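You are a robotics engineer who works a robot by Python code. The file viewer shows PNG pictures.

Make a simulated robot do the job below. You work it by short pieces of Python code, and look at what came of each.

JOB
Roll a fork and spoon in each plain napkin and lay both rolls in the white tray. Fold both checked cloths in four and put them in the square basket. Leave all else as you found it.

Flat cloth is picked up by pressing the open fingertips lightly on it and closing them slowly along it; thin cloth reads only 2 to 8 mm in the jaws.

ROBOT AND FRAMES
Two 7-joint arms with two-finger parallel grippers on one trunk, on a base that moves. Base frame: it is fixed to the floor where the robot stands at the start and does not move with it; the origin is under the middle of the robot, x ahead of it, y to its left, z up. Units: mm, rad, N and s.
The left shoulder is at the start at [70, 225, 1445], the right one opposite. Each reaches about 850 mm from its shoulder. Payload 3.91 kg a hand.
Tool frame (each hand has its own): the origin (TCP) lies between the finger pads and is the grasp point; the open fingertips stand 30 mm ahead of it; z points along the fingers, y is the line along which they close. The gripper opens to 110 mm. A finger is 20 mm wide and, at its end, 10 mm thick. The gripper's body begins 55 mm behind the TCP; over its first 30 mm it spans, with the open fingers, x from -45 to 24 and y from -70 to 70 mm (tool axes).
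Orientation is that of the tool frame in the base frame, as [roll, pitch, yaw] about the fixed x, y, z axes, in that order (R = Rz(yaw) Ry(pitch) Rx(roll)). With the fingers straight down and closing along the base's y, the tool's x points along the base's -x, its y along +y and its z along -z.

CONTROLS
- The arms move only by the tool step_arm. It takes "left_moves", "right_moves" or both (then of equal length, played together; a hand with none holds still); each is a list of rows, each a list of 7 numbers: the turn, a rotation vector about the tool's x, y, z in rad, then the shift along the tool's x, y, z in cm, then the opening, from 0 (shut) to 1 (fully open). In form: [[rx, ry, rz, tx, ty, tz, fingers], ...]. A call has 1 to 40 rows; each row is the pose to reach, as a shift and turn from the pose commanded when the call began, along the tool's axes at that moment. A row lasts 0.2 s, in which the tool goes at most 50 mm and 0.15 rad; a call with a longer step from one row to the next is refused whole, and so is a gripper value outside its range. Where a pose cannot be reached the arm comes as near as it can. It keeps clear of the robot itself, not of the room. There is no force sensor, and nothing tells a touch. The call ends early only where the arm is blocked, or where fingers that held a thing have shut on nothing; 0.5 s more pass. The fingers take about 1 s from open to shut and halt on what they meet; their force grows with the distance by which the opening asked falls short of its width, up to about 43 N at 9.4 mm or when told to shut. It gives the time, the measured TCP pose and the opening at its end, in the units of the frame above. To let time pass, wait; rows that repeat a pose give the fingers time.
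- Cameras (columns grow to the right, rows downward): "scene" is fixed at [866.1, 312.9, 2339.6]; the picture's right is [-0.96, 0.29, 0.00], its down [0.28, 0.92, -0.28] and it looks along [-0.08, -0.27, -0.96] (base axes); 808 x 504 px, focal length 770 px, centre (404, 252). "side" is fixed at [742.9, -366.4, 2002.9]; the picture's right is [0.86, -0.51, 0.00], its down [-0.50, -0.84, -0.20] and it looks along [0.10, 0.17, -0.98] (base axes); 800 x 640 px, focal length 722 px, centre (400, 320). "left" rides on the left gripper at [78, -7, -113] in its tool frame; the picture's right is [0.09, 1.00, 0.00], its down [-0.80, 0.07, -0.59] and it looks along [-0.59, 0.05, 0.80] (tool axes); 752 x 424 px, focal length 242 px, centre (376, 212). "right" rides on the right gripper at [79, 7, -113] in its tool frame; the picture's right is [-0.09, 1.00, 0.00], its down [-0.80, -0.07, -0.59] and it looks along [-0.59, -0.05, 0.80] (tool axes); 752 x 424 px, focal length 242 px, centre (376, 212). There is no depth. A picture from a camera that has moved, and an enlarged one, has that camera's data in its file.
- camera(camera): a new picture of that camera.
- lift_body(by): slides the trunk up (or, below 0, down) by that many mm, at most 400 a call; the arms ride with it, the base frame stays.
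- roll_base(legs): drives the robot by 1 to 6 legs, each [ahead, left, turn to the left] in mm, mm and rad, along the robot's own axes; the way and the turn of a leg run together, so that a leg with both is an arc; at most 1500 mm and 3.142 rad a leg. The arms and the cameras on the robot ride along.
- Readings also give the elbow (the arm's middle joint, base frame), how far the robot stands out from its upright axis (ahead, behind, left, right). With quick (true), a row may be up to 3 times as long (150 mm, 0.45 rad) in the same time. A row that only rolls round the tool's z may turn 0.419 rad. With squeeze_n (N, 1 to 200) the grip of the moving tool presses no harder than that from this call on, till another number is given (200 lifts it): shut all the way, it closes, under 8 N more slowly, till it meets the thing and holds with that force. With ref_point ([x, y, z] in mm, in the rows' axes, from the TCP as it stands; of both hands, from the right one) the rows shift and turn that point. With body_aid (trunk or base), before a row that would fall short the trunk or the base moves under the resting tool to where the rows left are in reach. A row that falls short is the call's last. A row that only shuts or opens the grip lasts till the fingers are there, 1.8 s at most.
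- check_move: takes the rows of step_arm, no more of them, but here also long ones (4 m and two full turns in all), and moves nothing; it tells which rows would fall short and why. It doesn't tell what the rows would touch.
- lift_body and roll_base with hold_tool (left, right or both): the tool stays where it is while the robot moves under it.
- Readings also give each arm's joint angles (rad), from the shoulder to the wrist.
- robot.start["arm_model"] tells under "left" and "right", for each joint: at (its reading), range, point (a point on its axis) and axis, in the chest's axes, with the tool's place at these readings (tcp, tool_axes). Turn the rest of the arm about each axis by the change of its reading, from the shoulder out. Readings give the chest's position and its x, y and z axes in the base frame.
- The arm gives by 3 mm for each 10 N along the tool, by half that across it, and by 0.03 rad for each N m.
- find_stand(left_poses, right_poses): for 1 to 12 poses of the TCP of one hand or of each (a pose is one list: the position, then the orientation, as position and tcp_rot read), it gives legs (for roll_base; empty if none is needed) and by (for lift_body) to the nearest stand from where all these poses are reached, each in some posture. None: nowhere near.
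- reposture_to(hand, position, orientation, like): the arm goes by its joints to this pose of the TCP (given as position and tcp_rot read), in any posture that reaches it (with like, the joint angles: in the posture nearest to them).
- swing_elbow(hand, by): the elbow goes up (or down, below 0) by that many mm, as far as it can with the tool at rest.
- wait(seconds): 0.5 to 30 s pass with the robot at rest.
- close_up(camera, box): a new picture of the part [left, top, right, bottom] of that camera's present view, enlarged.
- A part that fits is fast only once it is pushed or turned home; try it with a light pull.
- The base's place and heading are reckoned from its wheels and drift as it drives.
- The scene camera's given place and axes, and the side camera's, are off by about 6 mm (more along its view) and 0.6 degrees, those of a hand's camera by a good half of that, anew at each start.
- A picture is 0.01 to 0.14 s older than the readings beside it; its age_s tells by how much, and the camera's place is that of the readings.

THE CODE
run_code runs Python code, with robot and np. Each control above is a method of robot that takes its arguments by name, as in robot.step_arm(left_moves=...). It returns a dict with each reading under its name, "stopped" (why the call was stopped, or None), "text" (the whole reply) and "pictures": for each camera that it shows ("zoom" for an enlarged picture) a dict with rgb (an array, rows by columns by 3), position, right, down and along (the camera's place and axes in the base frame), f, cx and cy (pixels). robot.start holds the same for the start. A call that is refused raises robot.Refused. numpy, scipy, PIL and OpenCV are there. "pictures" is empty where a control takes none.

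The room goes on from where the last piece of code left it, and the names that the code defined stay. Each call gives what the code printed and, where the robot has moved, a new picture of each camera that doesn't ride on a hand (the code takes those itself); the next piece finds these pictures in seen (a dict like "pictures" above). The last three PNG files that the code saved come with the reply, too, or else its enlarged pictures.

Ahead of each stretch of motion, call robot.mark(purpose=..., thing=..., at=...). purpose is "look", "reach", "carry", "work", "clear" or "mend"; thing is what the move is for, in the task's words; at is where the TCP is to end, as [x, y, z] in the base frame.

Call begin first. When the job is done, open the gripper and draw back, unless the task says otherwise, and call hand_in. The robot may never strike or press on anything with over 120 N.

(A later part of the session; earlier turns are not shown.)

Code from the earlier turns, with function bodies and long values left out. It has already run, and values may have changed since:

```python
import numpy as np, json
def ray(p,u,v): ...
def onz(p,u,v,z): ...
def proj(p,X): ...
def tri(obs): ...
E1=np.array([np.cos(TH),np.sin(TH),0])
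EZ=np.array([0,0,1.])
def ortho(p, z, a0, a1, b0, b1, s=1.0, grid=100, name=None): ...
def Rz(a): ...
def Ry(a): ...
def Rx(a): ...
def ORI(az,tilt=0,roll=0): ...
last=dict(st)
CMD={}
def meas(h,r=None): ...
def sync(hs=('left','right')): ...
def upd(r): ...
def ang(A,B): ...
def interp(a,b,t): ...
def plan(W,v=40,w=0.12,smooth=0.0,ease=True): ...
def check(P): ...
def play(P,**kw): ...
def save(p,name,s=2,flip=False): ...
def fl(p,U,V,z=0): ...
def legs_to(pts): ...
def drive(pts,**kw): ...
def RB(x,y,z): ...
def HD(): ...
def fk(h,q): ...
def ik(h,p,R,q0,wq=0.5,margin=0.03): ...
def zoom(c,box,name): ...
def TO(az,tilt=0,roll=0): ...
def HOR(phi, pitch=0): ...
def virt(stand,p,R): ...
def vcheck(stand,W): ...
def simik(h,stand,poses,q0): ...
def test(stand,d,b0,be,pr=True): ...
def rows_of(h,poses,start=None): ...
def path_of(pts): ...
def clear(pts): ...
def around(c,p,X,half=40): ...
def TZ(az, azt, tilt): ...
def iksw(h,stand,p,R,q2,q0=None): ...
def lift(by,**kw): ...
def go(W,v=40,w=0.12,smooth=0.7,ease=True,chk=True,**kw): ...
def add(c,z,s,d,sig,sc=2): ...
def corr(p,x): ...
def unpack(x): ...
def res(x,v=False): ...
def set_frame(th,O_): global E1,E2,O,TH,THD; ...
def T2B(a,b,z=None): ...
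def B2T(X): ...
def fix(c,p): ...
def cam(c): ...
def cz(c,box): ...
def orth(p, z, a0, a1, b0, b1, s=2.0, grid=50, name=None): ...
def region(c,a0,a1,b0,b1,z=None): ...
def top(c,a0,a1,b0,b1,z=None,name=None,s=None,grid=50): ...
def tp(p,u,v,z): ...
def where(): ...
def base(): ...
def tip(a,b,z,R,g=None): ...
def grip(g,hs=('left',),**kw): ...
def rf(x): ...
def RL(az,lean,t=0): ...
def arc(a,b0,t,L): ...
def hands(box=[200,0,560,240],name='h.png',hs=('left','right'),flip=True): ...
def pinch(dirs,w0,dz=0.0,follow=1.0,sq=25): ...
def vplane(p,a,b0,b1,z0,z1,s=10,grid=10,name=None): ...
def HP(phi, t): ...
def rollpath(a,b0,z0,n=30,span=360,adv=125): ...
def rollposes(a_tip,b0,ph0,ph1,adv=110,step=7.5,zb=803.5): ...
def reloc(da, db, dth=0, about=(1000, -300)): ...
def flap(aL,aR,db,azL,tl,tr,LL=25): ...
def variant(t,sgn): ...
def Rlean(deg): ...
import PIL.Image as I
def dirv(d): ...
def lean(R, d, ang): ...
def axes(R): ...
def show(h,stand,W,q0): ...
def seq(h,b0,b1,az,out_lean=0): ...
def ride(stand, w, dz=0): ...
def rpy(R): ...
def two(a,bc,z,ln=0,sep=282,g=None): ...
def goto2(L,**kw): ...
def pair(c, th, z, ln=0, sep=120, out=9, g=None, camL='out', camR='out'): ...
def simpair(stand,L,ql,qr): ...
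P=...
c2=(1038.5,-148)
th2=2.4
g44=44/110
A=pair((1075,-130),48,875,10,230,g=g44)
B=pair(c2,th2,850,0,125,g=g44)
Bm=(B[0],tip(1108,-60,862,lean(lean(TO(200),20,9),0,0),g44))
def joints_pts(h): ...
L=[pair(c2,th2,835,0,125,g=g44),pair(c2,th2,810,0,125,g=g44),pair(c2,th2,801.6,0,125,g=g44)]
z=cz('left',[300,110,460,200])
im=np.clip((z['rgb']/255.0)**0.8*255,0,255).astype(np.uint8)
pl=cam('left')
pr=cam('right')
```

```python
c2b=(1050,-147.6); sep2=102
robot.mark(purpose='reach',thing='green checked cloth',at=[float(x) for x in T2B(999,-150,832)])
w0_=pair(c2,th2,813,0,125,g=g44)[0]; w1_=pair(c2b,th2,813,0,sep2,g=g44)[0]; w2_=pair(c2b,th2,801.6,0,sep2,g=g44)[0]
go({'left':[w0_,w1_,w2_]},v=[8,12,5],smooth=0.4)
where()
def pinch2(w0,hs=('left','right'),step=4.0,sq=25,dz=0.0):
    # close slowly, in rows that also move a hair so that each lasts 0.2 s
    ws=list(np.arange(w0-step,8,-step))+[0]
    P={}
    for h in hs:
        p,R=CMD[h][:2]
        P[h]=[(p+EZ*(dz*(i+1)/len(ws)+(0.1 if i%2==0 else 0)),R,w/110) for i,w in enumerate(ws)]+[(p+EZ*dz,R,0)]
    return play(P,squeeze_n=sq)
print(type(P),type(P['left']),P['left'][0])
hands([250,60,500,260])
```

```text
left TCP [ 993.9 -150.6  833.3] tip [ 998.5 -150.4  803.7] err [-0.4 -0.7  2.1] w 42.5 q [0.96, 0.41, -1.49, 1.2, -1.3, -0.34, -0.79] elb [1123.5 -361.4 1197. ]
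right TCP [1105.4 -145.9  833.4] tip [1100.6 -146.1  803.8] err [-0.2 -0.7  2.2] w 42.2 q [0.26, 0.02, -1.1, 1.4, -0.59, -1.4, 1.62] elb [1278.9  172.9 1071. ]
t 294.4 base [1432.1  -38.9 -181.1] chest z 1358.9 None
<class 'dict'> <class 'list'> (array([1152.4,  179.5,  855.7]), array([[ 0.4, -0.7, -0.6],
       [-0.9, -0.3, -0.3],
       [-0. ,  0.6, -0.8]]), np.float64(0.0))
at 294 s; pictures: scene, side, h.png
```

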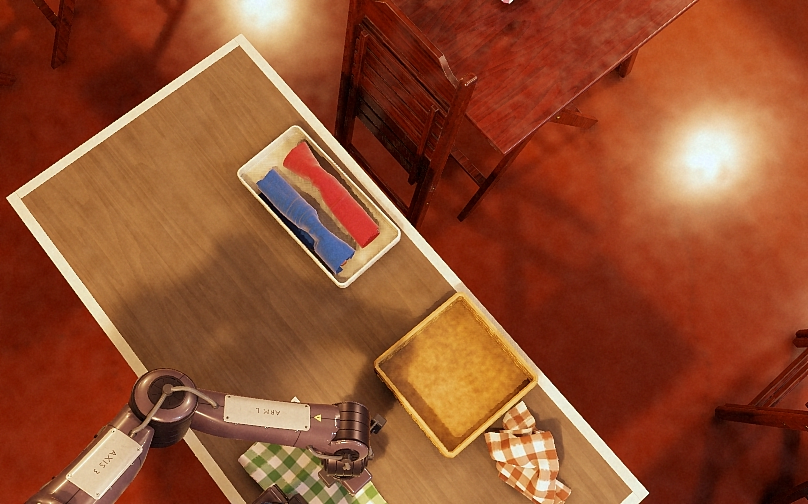

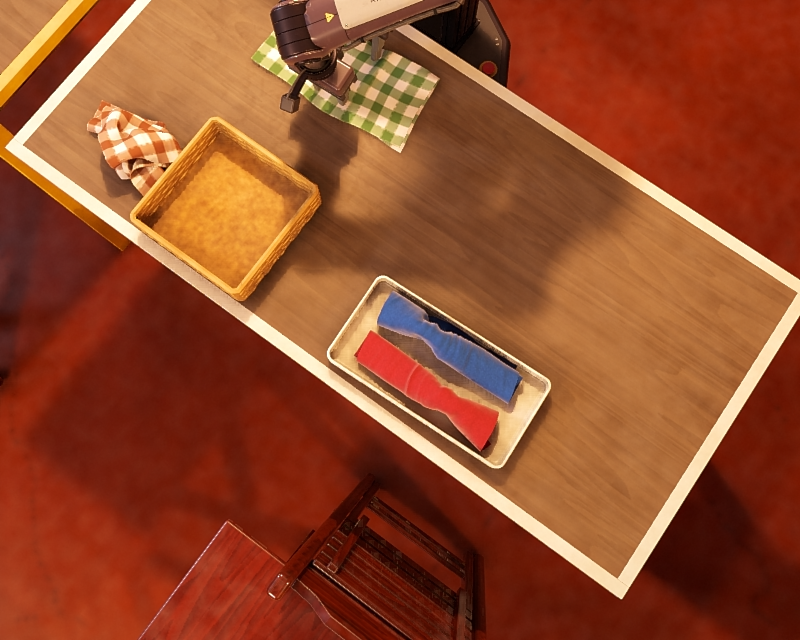

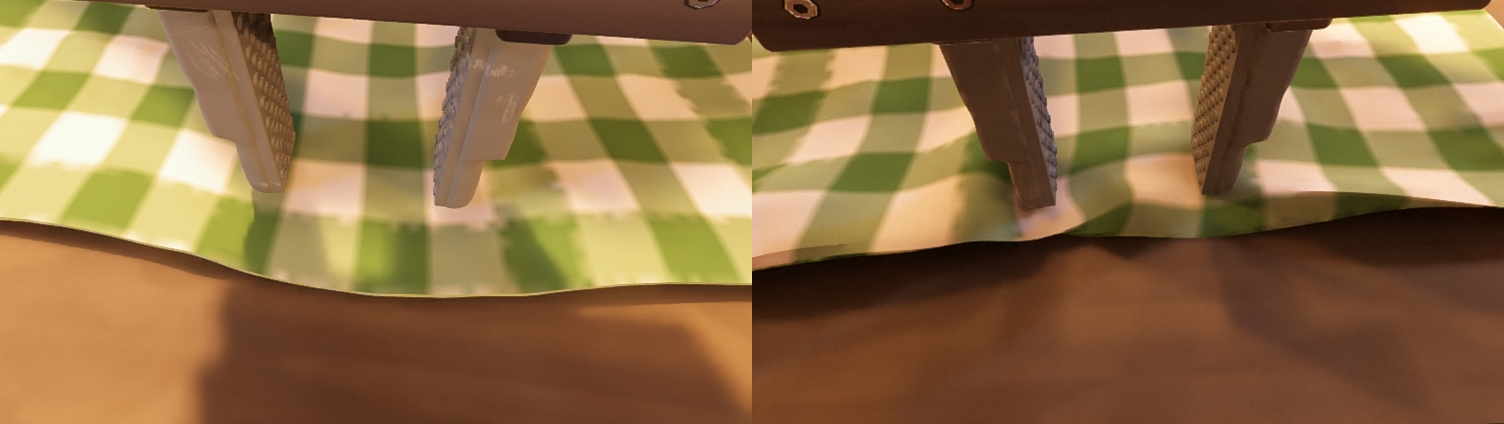

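```python
def pinch2(w0,hs=('left','right'),step=4.0,sq=25,dz=-0.4):
    ws=list(np.arange(w0-step,8,-step))+[0]
    P={}
    for h in hs:
        p,R=CMD[h][:2]
        P[h]=[(p+EZ*(dz*(i+1)/len(ws)),R,w/110) for i,w in enumerate(ws)]+[(p+EZ*dz,R,0)]
    return play(P,squeeze_n=sq)
robot.mark(purpose='work',thing='green checked cloth',at=[float(x) for x in T2B(999,-150,832)])
pinch2(43,step=5)
where()
hands([250,60,500,260])
```

```text
left TCP [ 993.9 -150.1  833.2] tip [ 998.4 -149.8  803.5] err [-0.5 -0.1  2.4] w 2.0 q [0.96, 0.4, -1.5, 1.2, -1.29, -0.34, -0.79] elb [1123.9 -360.5 1197. ]
right TCP [1105.2 -146.3  833.4] tip [1100.4 -146.6  803.8] err [-0.4 -1.1  2.6] w 2.2 q [0.26, 0.01, -1.09, 1.4, -0.59, -1.4, 1.62] elb [1278.9  172.9 1071. ]
t 298.8 base [1432.1  -38.9 -181.1] chest z 1358.8 None
at 299 s; pictures: scene, side, h.png
```

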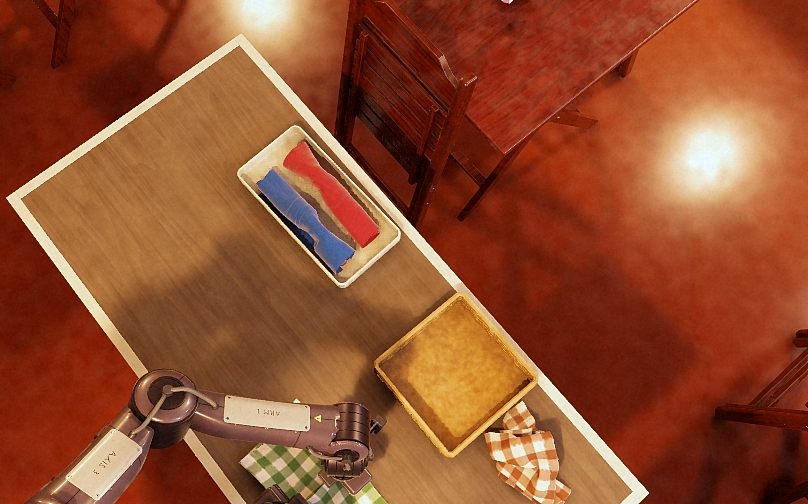

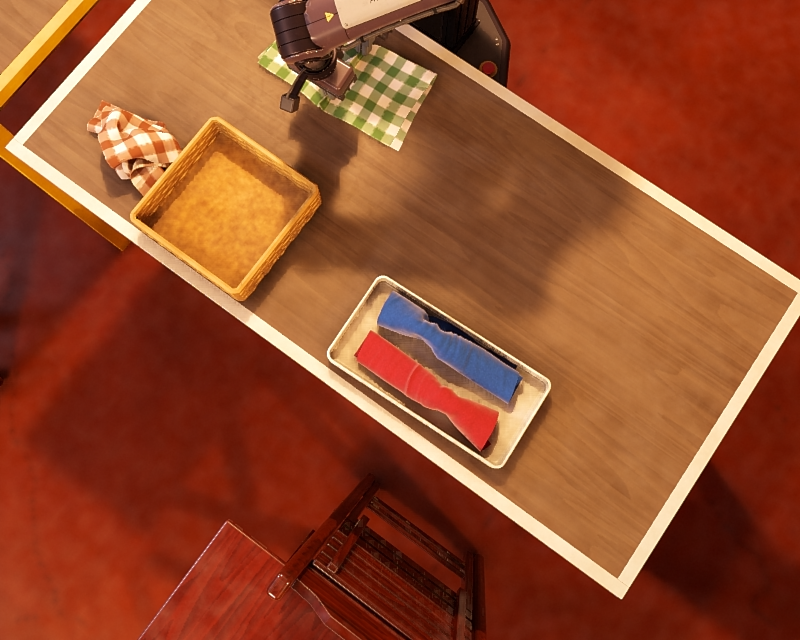

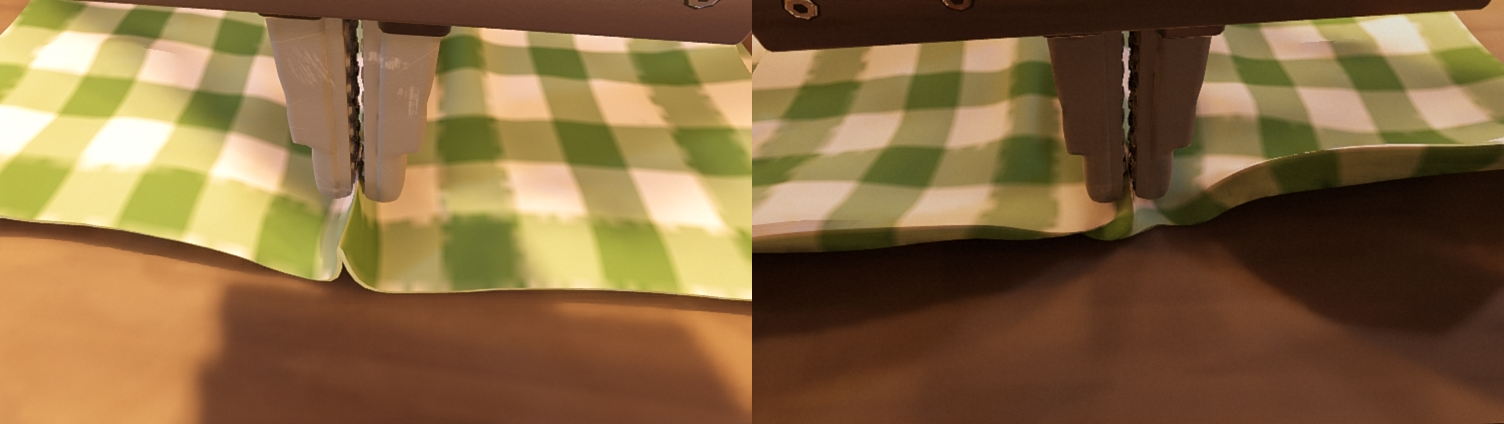

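```python
pl=cam('left'); pr=cam('right')
orth(pl,803,930,1160,-350,50,s=3,grid=20,name='ol.png')
orth(pr,803,930,1160,-350,50,s=3,grid=20,name='or.png')
q=top('side',930,1160,-350,50,803,name='g.png',s=3,grid=20)
```

```text
at 299 s; pictures: ol.png, or.png, g.png
```

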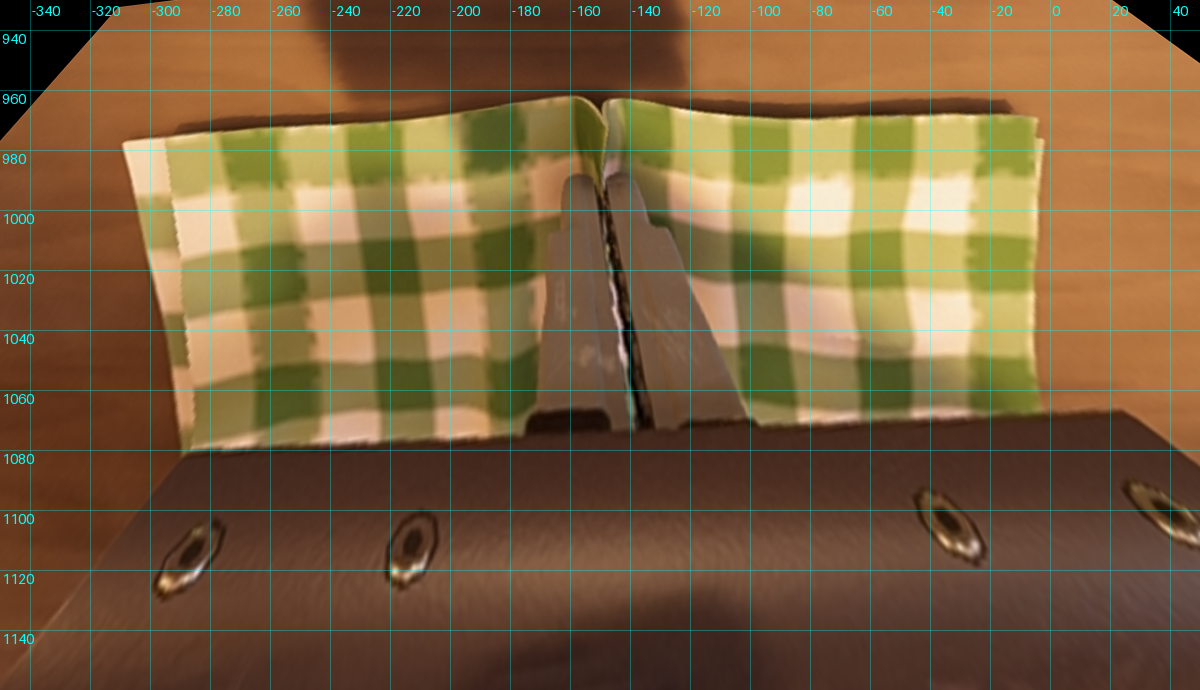

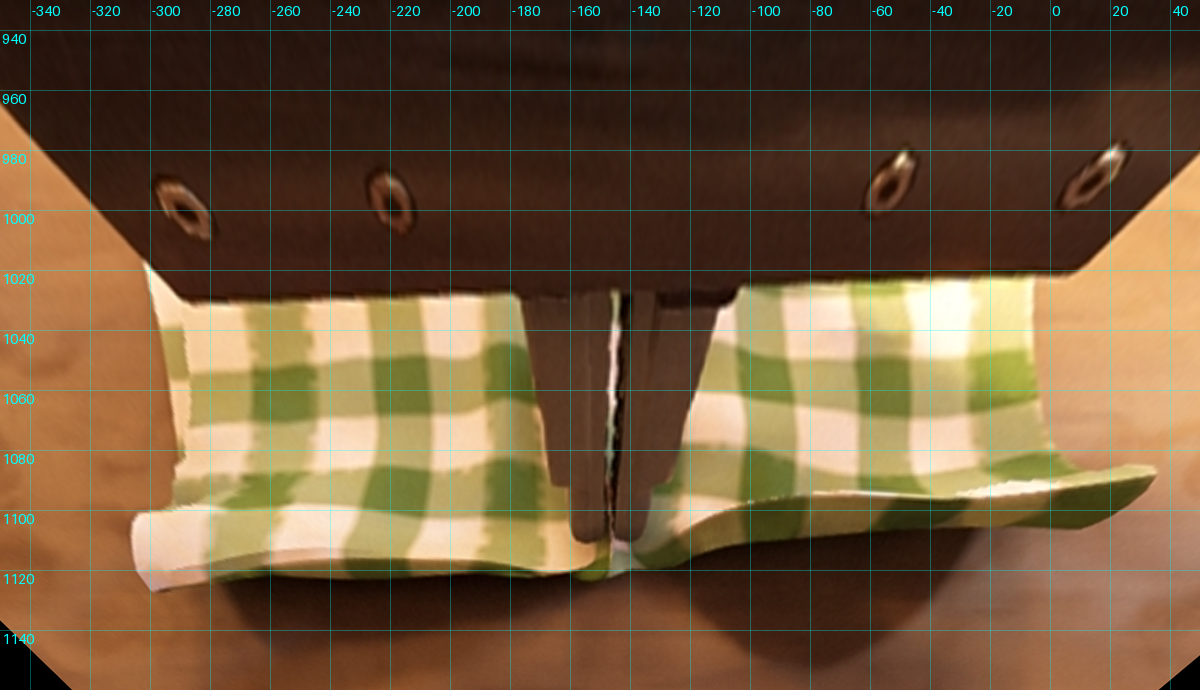

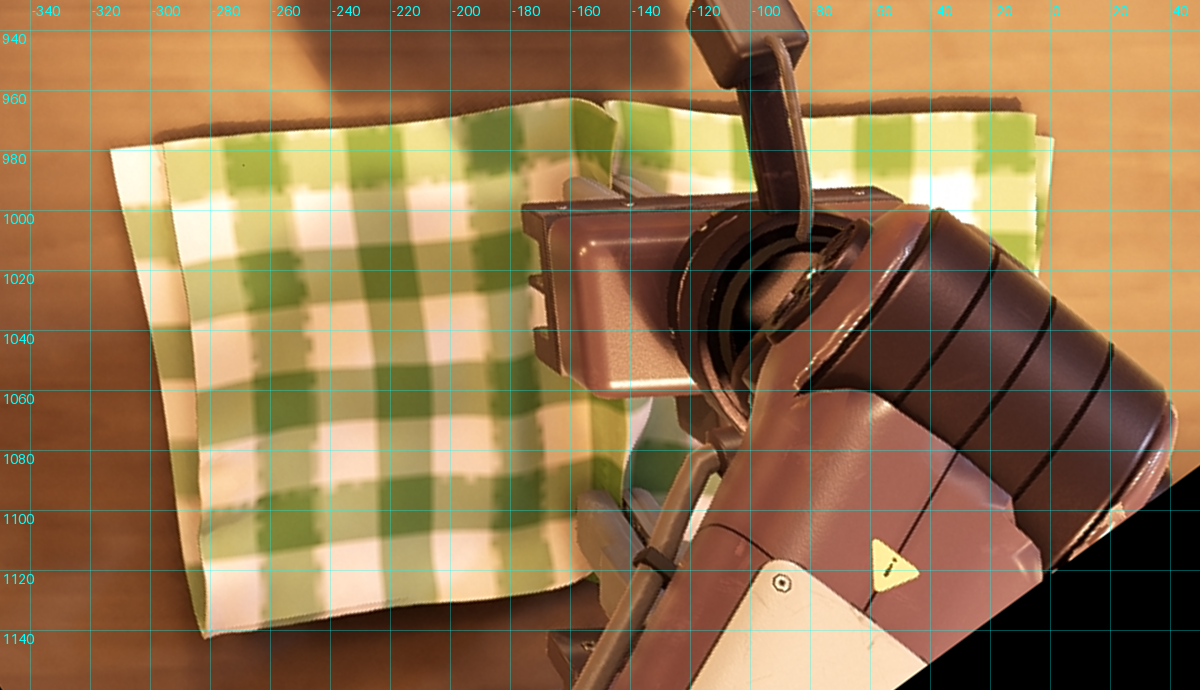

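```python
robot.mark(purpose='work',thing='green checked cloth',at=[float(x) for x in T2B(999,-150,872)])
goto2([pair(c2b,th2,842,0,sep2)],v=10)
where()
hands([230,20,520,280])
```

```text
left TCP [ 994.4 -150.5  871.2] tip [ 999.  -150.3  841.6] err [ 0.1 -0.6 -0.4] w 2.0 q [1.08, 0.45, -1.59, 1.34, -1.32, -0.25, -0.66] elb [1111.1 -374.5 1228. ]
right TCP [1105.8 -146.2  871.1] tip [1101.1 -146.4  841.5] err [ 0.2 -1.  -0.5] w 2.0 q [0.2, -0.01, -1.0, 1.52, -0.65, -1.52, 1.59] elb [1296.6  166.  1067. ]
t 300.6 base [1432.1  -38.9 -181.1] chest z 1358.8 None
at 301 s; pictures: scene, side, h.png
```

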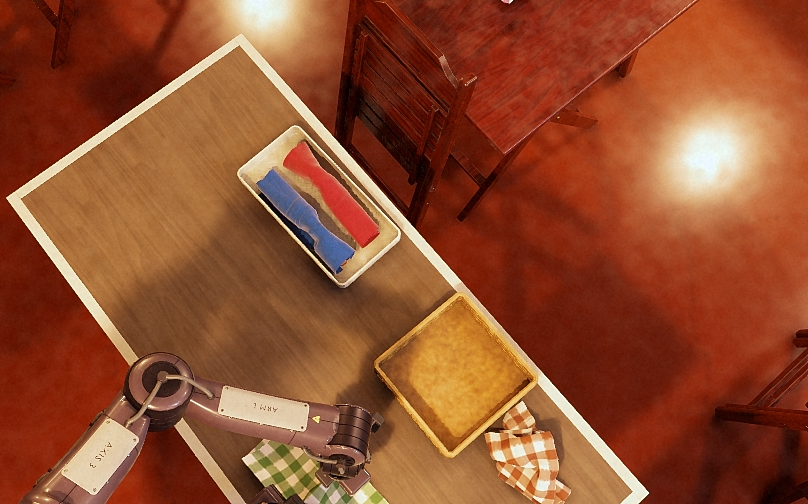

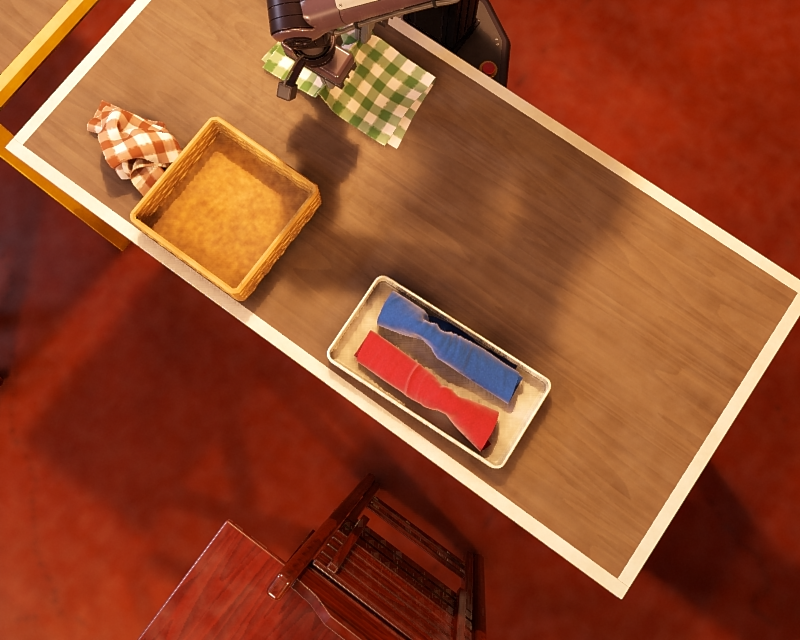

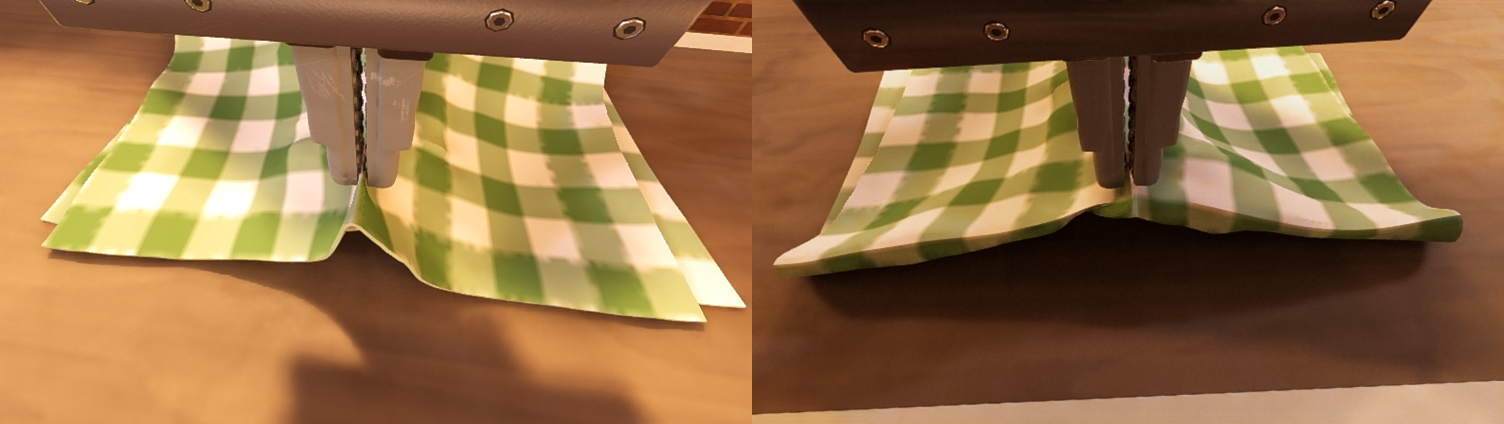

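```python
robot.mark(purpose='mend',thing='green checked cloth',at=[float(x) for x in T2B(999,-150,832)])
goto2([pair(c2b,th2,815,0,sep2),pair(c2b,th2,802.6,0,sep2)],v=[14,7])
Pp={'left':[],'right':[]}
for i,w in enumerate([13,20,28,36,44]):
    l,r_=pair(c2b,th2,802.6+0.1*(i+1),0,sep2,g=w/110); Pp['left'].append(l); Pp['right'].append(r_)
play(Pp)
robot.mark(purpose='mend',thing='green checked cloth',at=[float(x) for x in T2B(1118,-285,880)])
g30=30/110
L=[pair(c2b,th2,850,0,sep2+8,g=g44),pair((1085,-140),48,870,3,210,g=g30),two(1116,-145,850,5,g=g30)]
goto2(L,v=[22,35,35],w=0.14)
where()
hands([200,0,560,260])
q=top('side',930,1160,-350,50,803,name='g.png',s=3,grid=20)
```

```text
left TCP [1118.1 -286.2  879.6] tip [1115.5 -286.2  849.7] err [-0.5 -0.2 -0.3] w 31.5 q [0.75, 1.16, -1.49, 2.05, -0.98, -0.63, 0.69] elb [1258.3 -529.7 1260. ]
right TCP [1119.    -4.3  879.3] tip [1116.5   -4.3  849.4] err [ 0.4 -0.3 -0.6] w 31.5 q [-0.14, 0.07, -0.46, 1.82, -1.2, -1.61, 0.08] elb [1388.5  197.  1061. ]
t 308.6 base [1432.1  -38.9 -181.1] chest z 1360.1 None
at 309 s; pictures: scene, side, h.png, g.png
```

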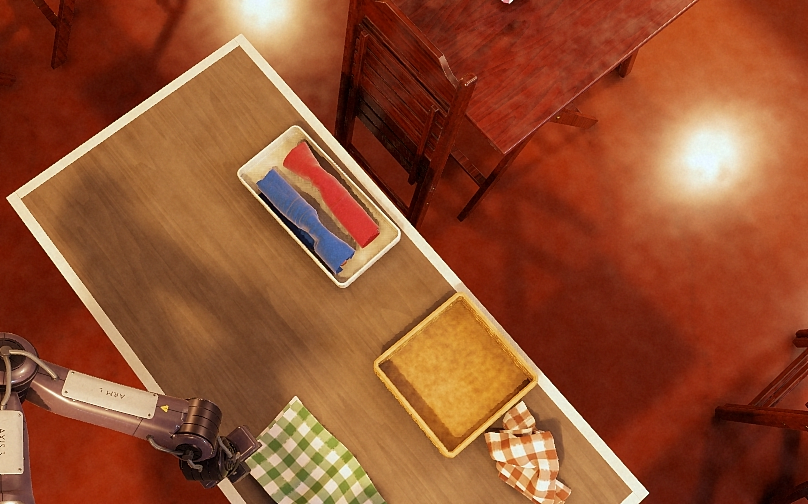

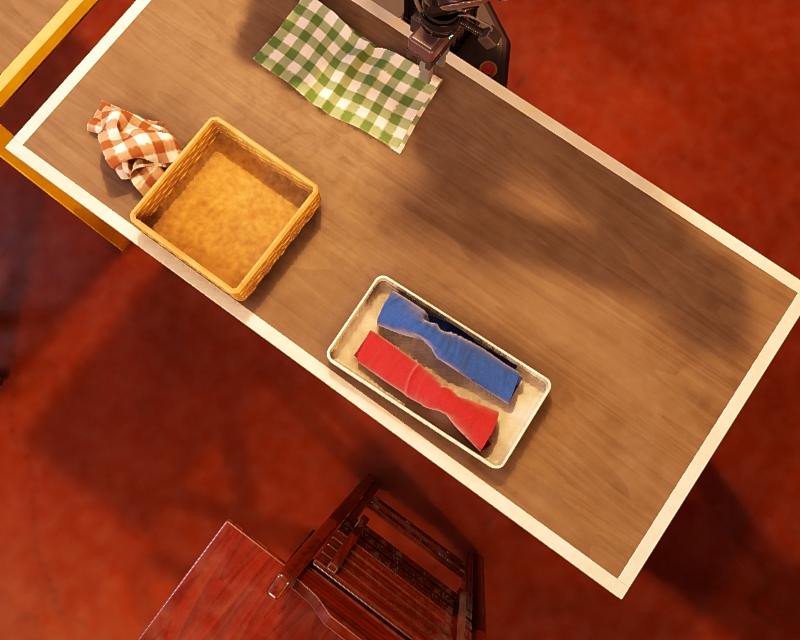

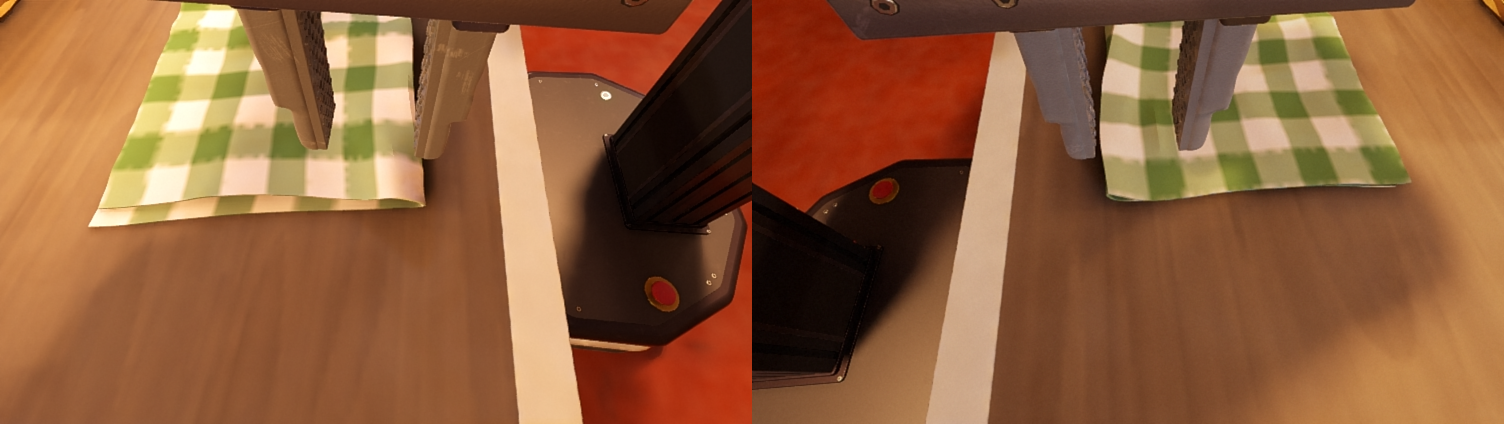

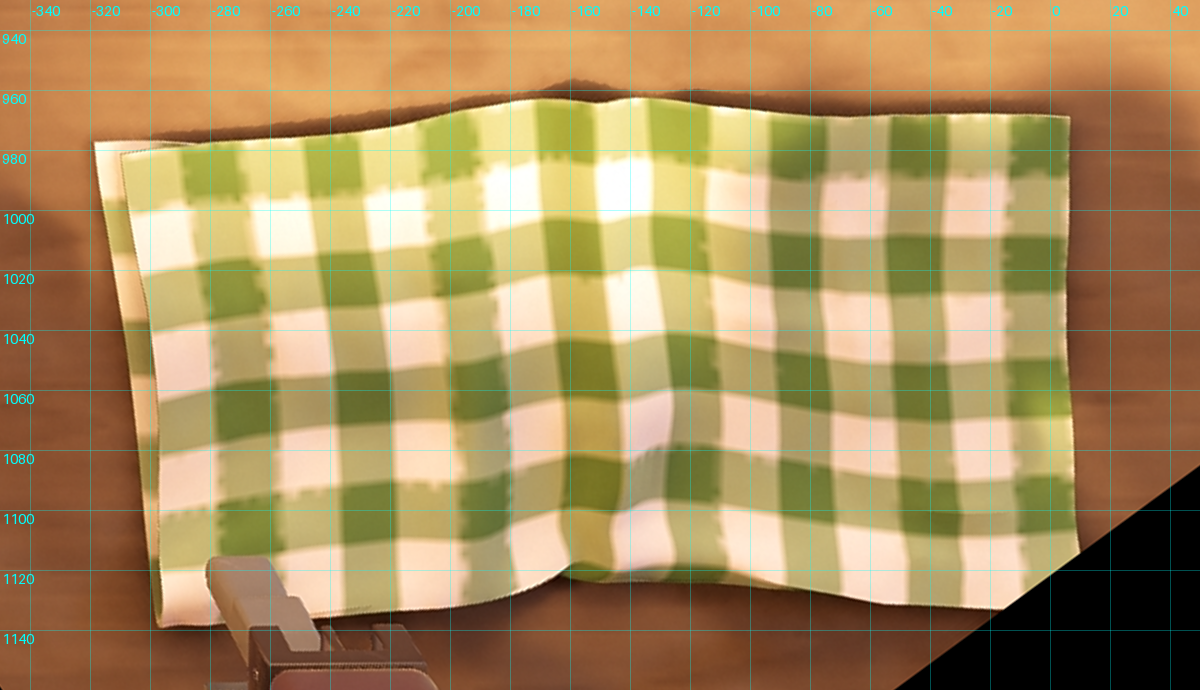

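```python
pl=cam('left'); pr=cam('right')
orth(pl,808,1060,1180,-340,-200,s=6,grid=10,name='ol.png')
orth(pr,808,1060,1180,-90,50,s=6,grid=10,name='or.png')
print(B2T(np.array(pl['position'])),B2T(np.array(pr['position'])))
```

```text
[1135.6 -360.5  983.1] [1136.1   72.2  988.4]
at 309 s; pictures: ol.png, or.png
```

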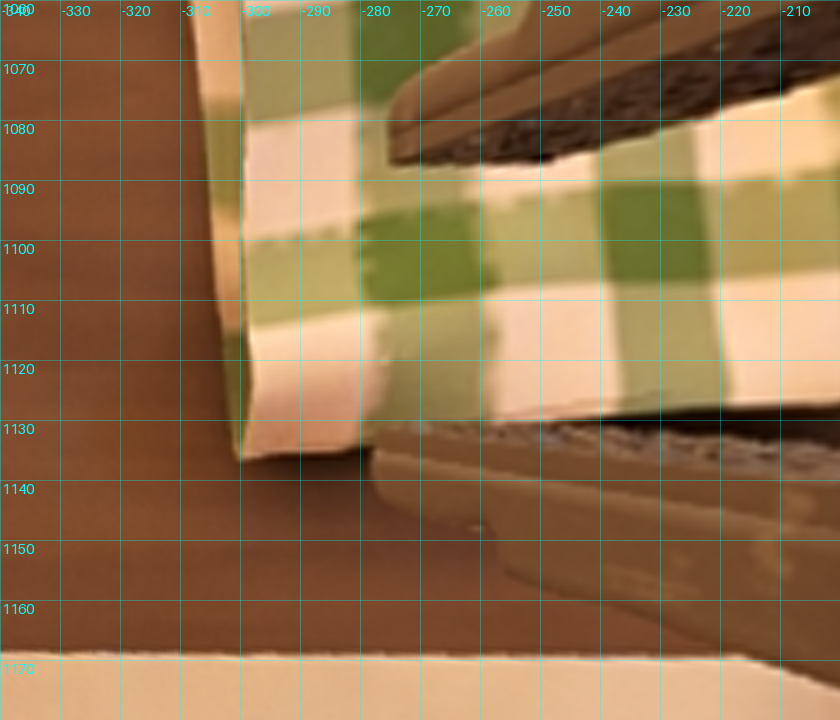

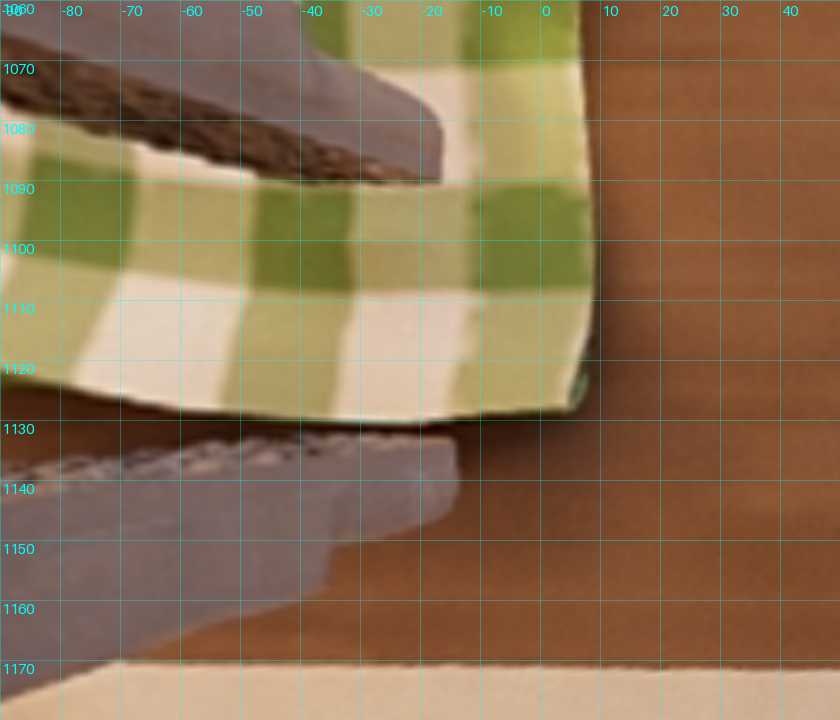

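```python
robot.mark(purpose='mend',thing='green checked cloth',at=[float(x) for x in T2B(1128,-281,830)])
RLc=lean(TO(91),0,2); RRc=lean(TO(271),0,2)
go({'left':[tip(1129,-281,822,RLc,g30),tip(1128.5,-281,806,RLc,g30),tip(1128.5,-281,799.7,RLc,g30)],
    'right':[tip(1125,-14,822,RRc,g30),tip(1124.5,-14,806,RRc,g30),tip(1124.5,-14,799.7,RRc,g30)]},v=[20,12,4])
where()
pinch({'left':-E1,'right':-E1},31,follow=1)
where()
hands([280,90,470,230])
```

```text
left TCP [1130.1 -280.7  831.7] tip [1129.  -280.7  801.7] err [0.6 0.3 2. ] w 31.5 q [0.68, 1.07, -1.52, 1.91, -0.9, -0.62, 0.63] elb [1251.5 -515.6 1235. ]
right TCP [1125.8  -14.6  831.9] tip [1124.6  -14.6  801.9] err [ 0.2 -0.6  2.2] w 31.5 q [0.0, 0.19, -0.67, 1.65, -1.07, -1.43, 0.14] elb [1350.5  229.5 1064. ]
t 310.0 base [1432.1  -38.9 -181.1] chest z 1360.4 None
left TCP [1117.2 -280.5  832.3] tip [1116.  -280.4  802.3] err [0.6 0.5 2.6] w 0.0 q [0.7, 1.05, -1.51, 1.88, -0.92, -0.61, 0.63] elb [1246.9 -513.6 1233. ]
right TCP [1113.2  -15.6  832.2] tip [1112.   -15.5  802.2] err [ 0.6 -1.6  2.5] w 2.5 q [0.03, 0.17, -0.65, 1.62, -1.08, -1.44, 0.13] elb [1342.2  223.4 1063. ]
t 312.7 base [1432.1  -38.9 -181.1] chest z 1360.1 None
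at 313 s; pictures: scene, side, h.png
```

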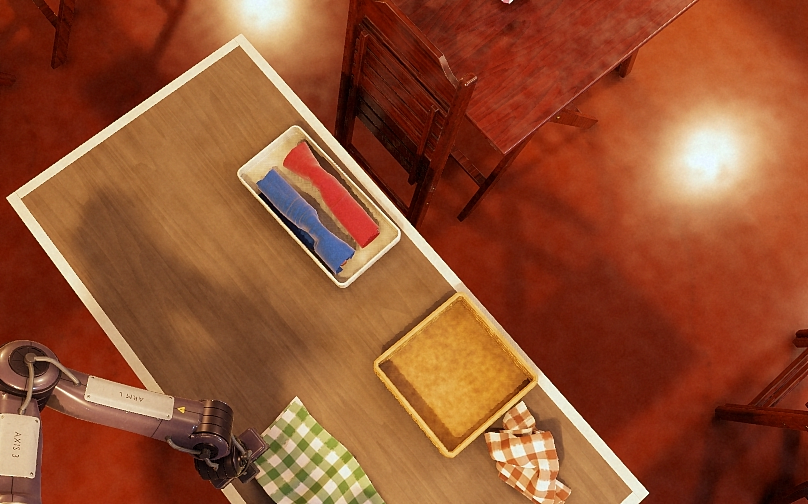

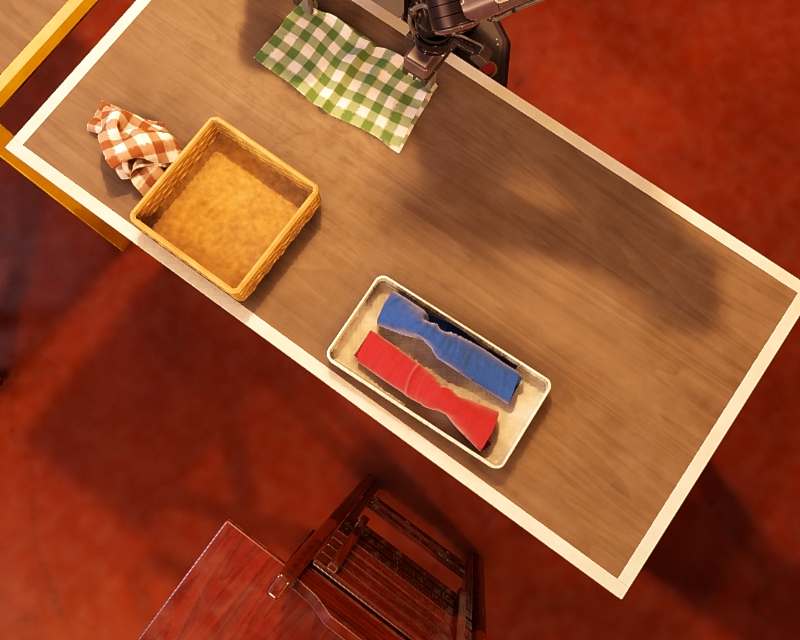

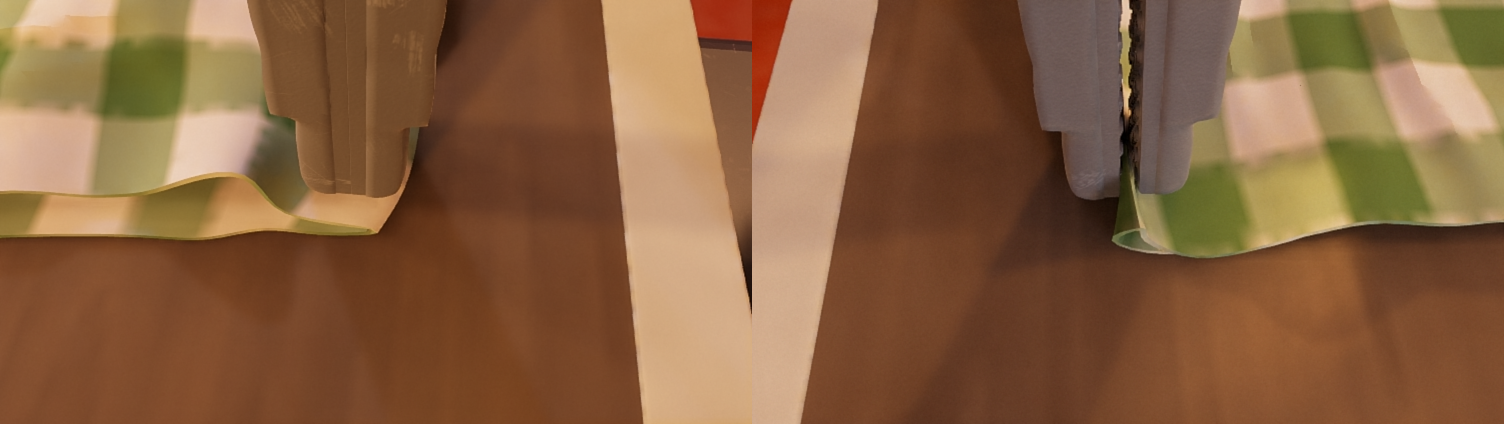

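```python
robot.mark(purpose='mend',thing='green checked cloth',at=[float(x) for x in T2B(1122,-252,855)])
RLc=lean(TO(93),0,3)
go({'left':[tip(1116,-281,816,RLc,0),tip(1121,-252,826,RLc,36/110)]},v=[8,8])
where()
pl=cam('left')
orth(pl,808,1060,1180,-340,-200,s=6,grid=10,name='ol.png')
hands([250,40,500,220],hs=('left',))
```

```text
left TCP [1123.  -252.3  855.8] tip [1121.3 -252.1  825.8] err [ 0.4 -0.3 -0.2] w 35.5 q [0.74, 1.02, -1.51, 1.97, -1.01, -0.67, 0.81] elb [1237.3 -508.2 1231. ]
right TCP [1112.5  -15.6  832.2] tip [1111.3  -15.5  802.2] err [-0.1 -1.6  2.5] w 2.5 q [0.02, 0.16, -0.64, 1.62, -1.09, -1.44, 0.13] elb [1344.   222.5 1061. ]
t 314.6 base [1432.1  -38.9 -181.1] chest z 1358.5 None
at 315 s; pictures: scene, side, ol.png, h.png
```

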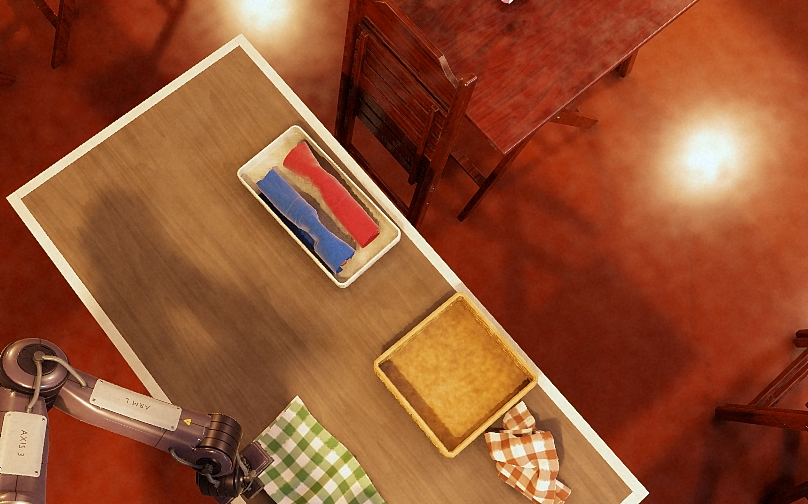

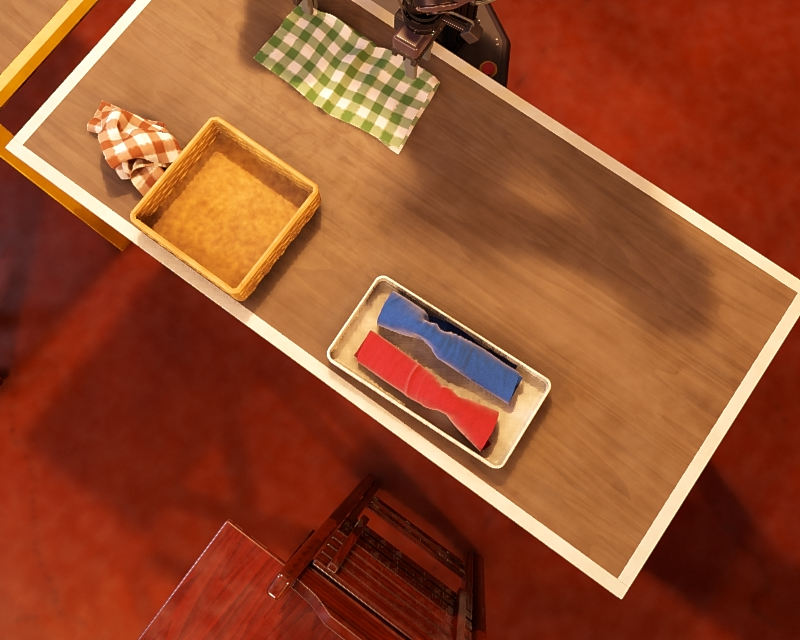

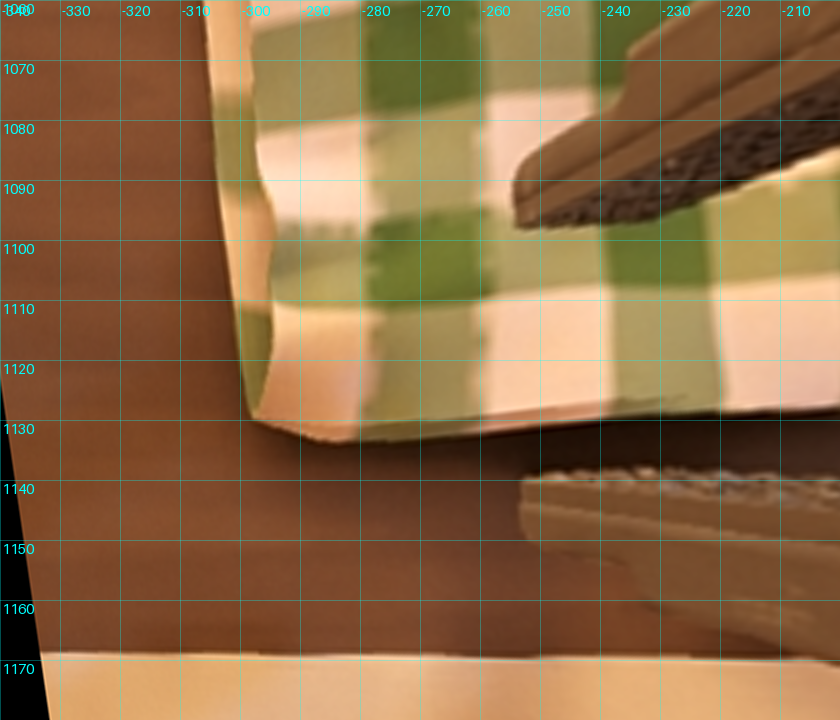

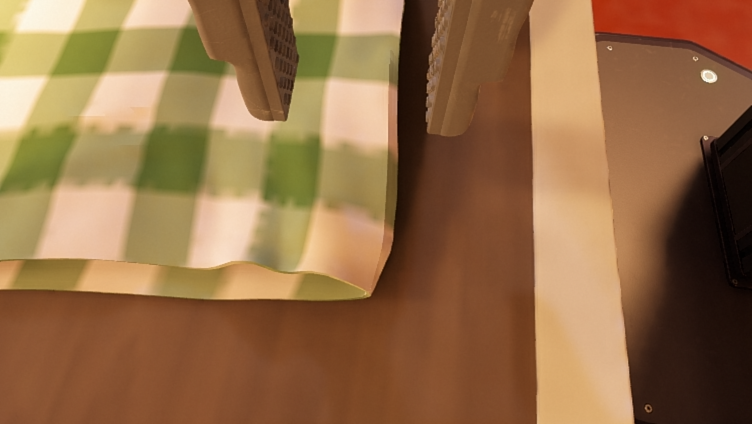

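```python
robot.mark(purpose='mend',thing='green checked cloth',at=[float(x) for x in T2B(1110,-252,830)])
g36=36/110
go({'left':[tip(1124.5,-252,806,RLc,g36),tip(1124.5,-252,799.2,RLc,g36)]},v=[12,4])
where()
pinch({'left':-E1},35.5,follow=0.85)
where()
hands([280,90,470,250])
```

```text
left TCP [1125.8 -251.6  831.4] tip [1124.1 -251.4  801.4] err [-0.3  0.4  2.2] w 35.5 q [0.7, 0.99, -1.54, 1.91, -0.92, -0.68, 0.74] elb [1238.4 -503.2 1221. ]
right TCP [1112.6  -15.7  832.2] tip [1111.4  -15.6  802.2] err [ 0.  -1.7  2.5] w 2.5 q [0.02, 0.16, -0.64, 1.62, -1.08, -1.44, 0.13] elb [1343.1  222.9 1061. ]
t 315.8 base [1432.1  -38.9 -181.1] chest z 1358.7 None
left TCP [1114.  -251.5  831.4] tip [1112.4 -251.5  801.4] err [0.9 0.5 2.2] w 2.2 q [0.71, 0.97, -1.52, 1.87, -0.95, -0.66, 0.74] elb [1232.5 -499.4 1219. ]
right TCP [1112.6  -15.6  832.2] tip [1111.4  -15.5  802.2] err [ 0.1 -1.6  2.5] w 2.5 q [0.02, 0.16, -0.64, 1.62, -1.09, -1.44, 0.13] elb [1343.1  222.9 1061. ]
t 318.7 base [1432.1  -38.9 -181.1] chest z 1358.5 None
at 319 s; pictures: scene, side, h.png
```

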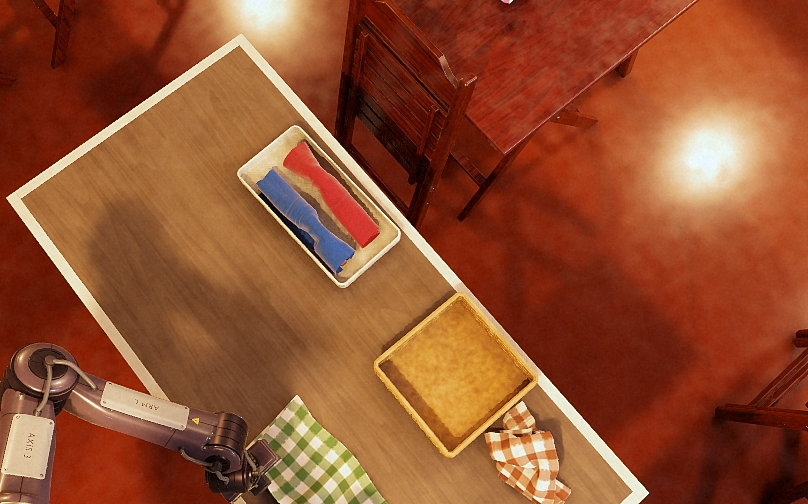

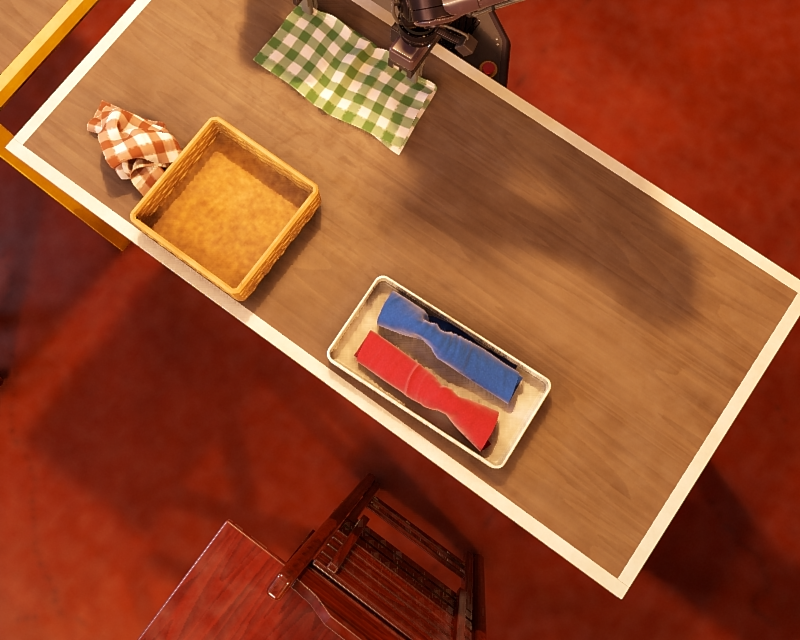

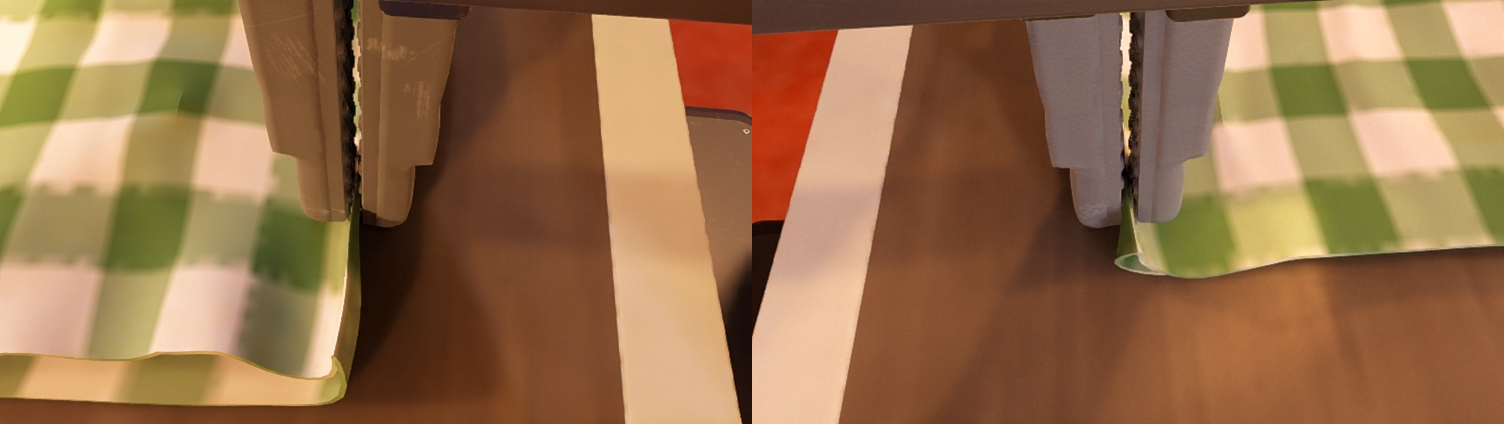

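```python
sp=242; bc=-133
Lup=[two(1112,bc,830,3,sp),two(1125,bc,925,5,sp),two(1150,bc,964,8,sp)]
Ldn=[two(1133,bc,948,4,sp),two(1072,bc,916,-5,sp),two(1000,bc,842,-22,sp),two(966,bc,812.5,-35,sp)]
P=plan({'left':[x[0] for x in Lup+Ldn],'right':[x[1] for x in Lup+Ldn]},v=30,w=0.1,smooth=0.7)
print(check(P)['text'][:80])
```

```text
17 rows: left hand would fall short: row 16, 17 (row 16: joint 3 at its end (1 is at the shoulder); short by 5.0 mm and 0.017 rad; another posture of the arm reaches the last pose; with body_aid the robot looks for a place from which the rows are in reach)
right hand would fall short: row 16, 17 (row 16: joint 3 at its end (1 is at the shoulder); short by 21.0 mm and 0.087 rad; the last pose is in reach with the trunk moved by -50.0 mm; with body_aid the robot looks for a place from which the rows are in reach)
left hand would fall short: row 16, 17 (row 16: joint 3 at its end (1 is at the
at 319 s; pictures: scene, side
```

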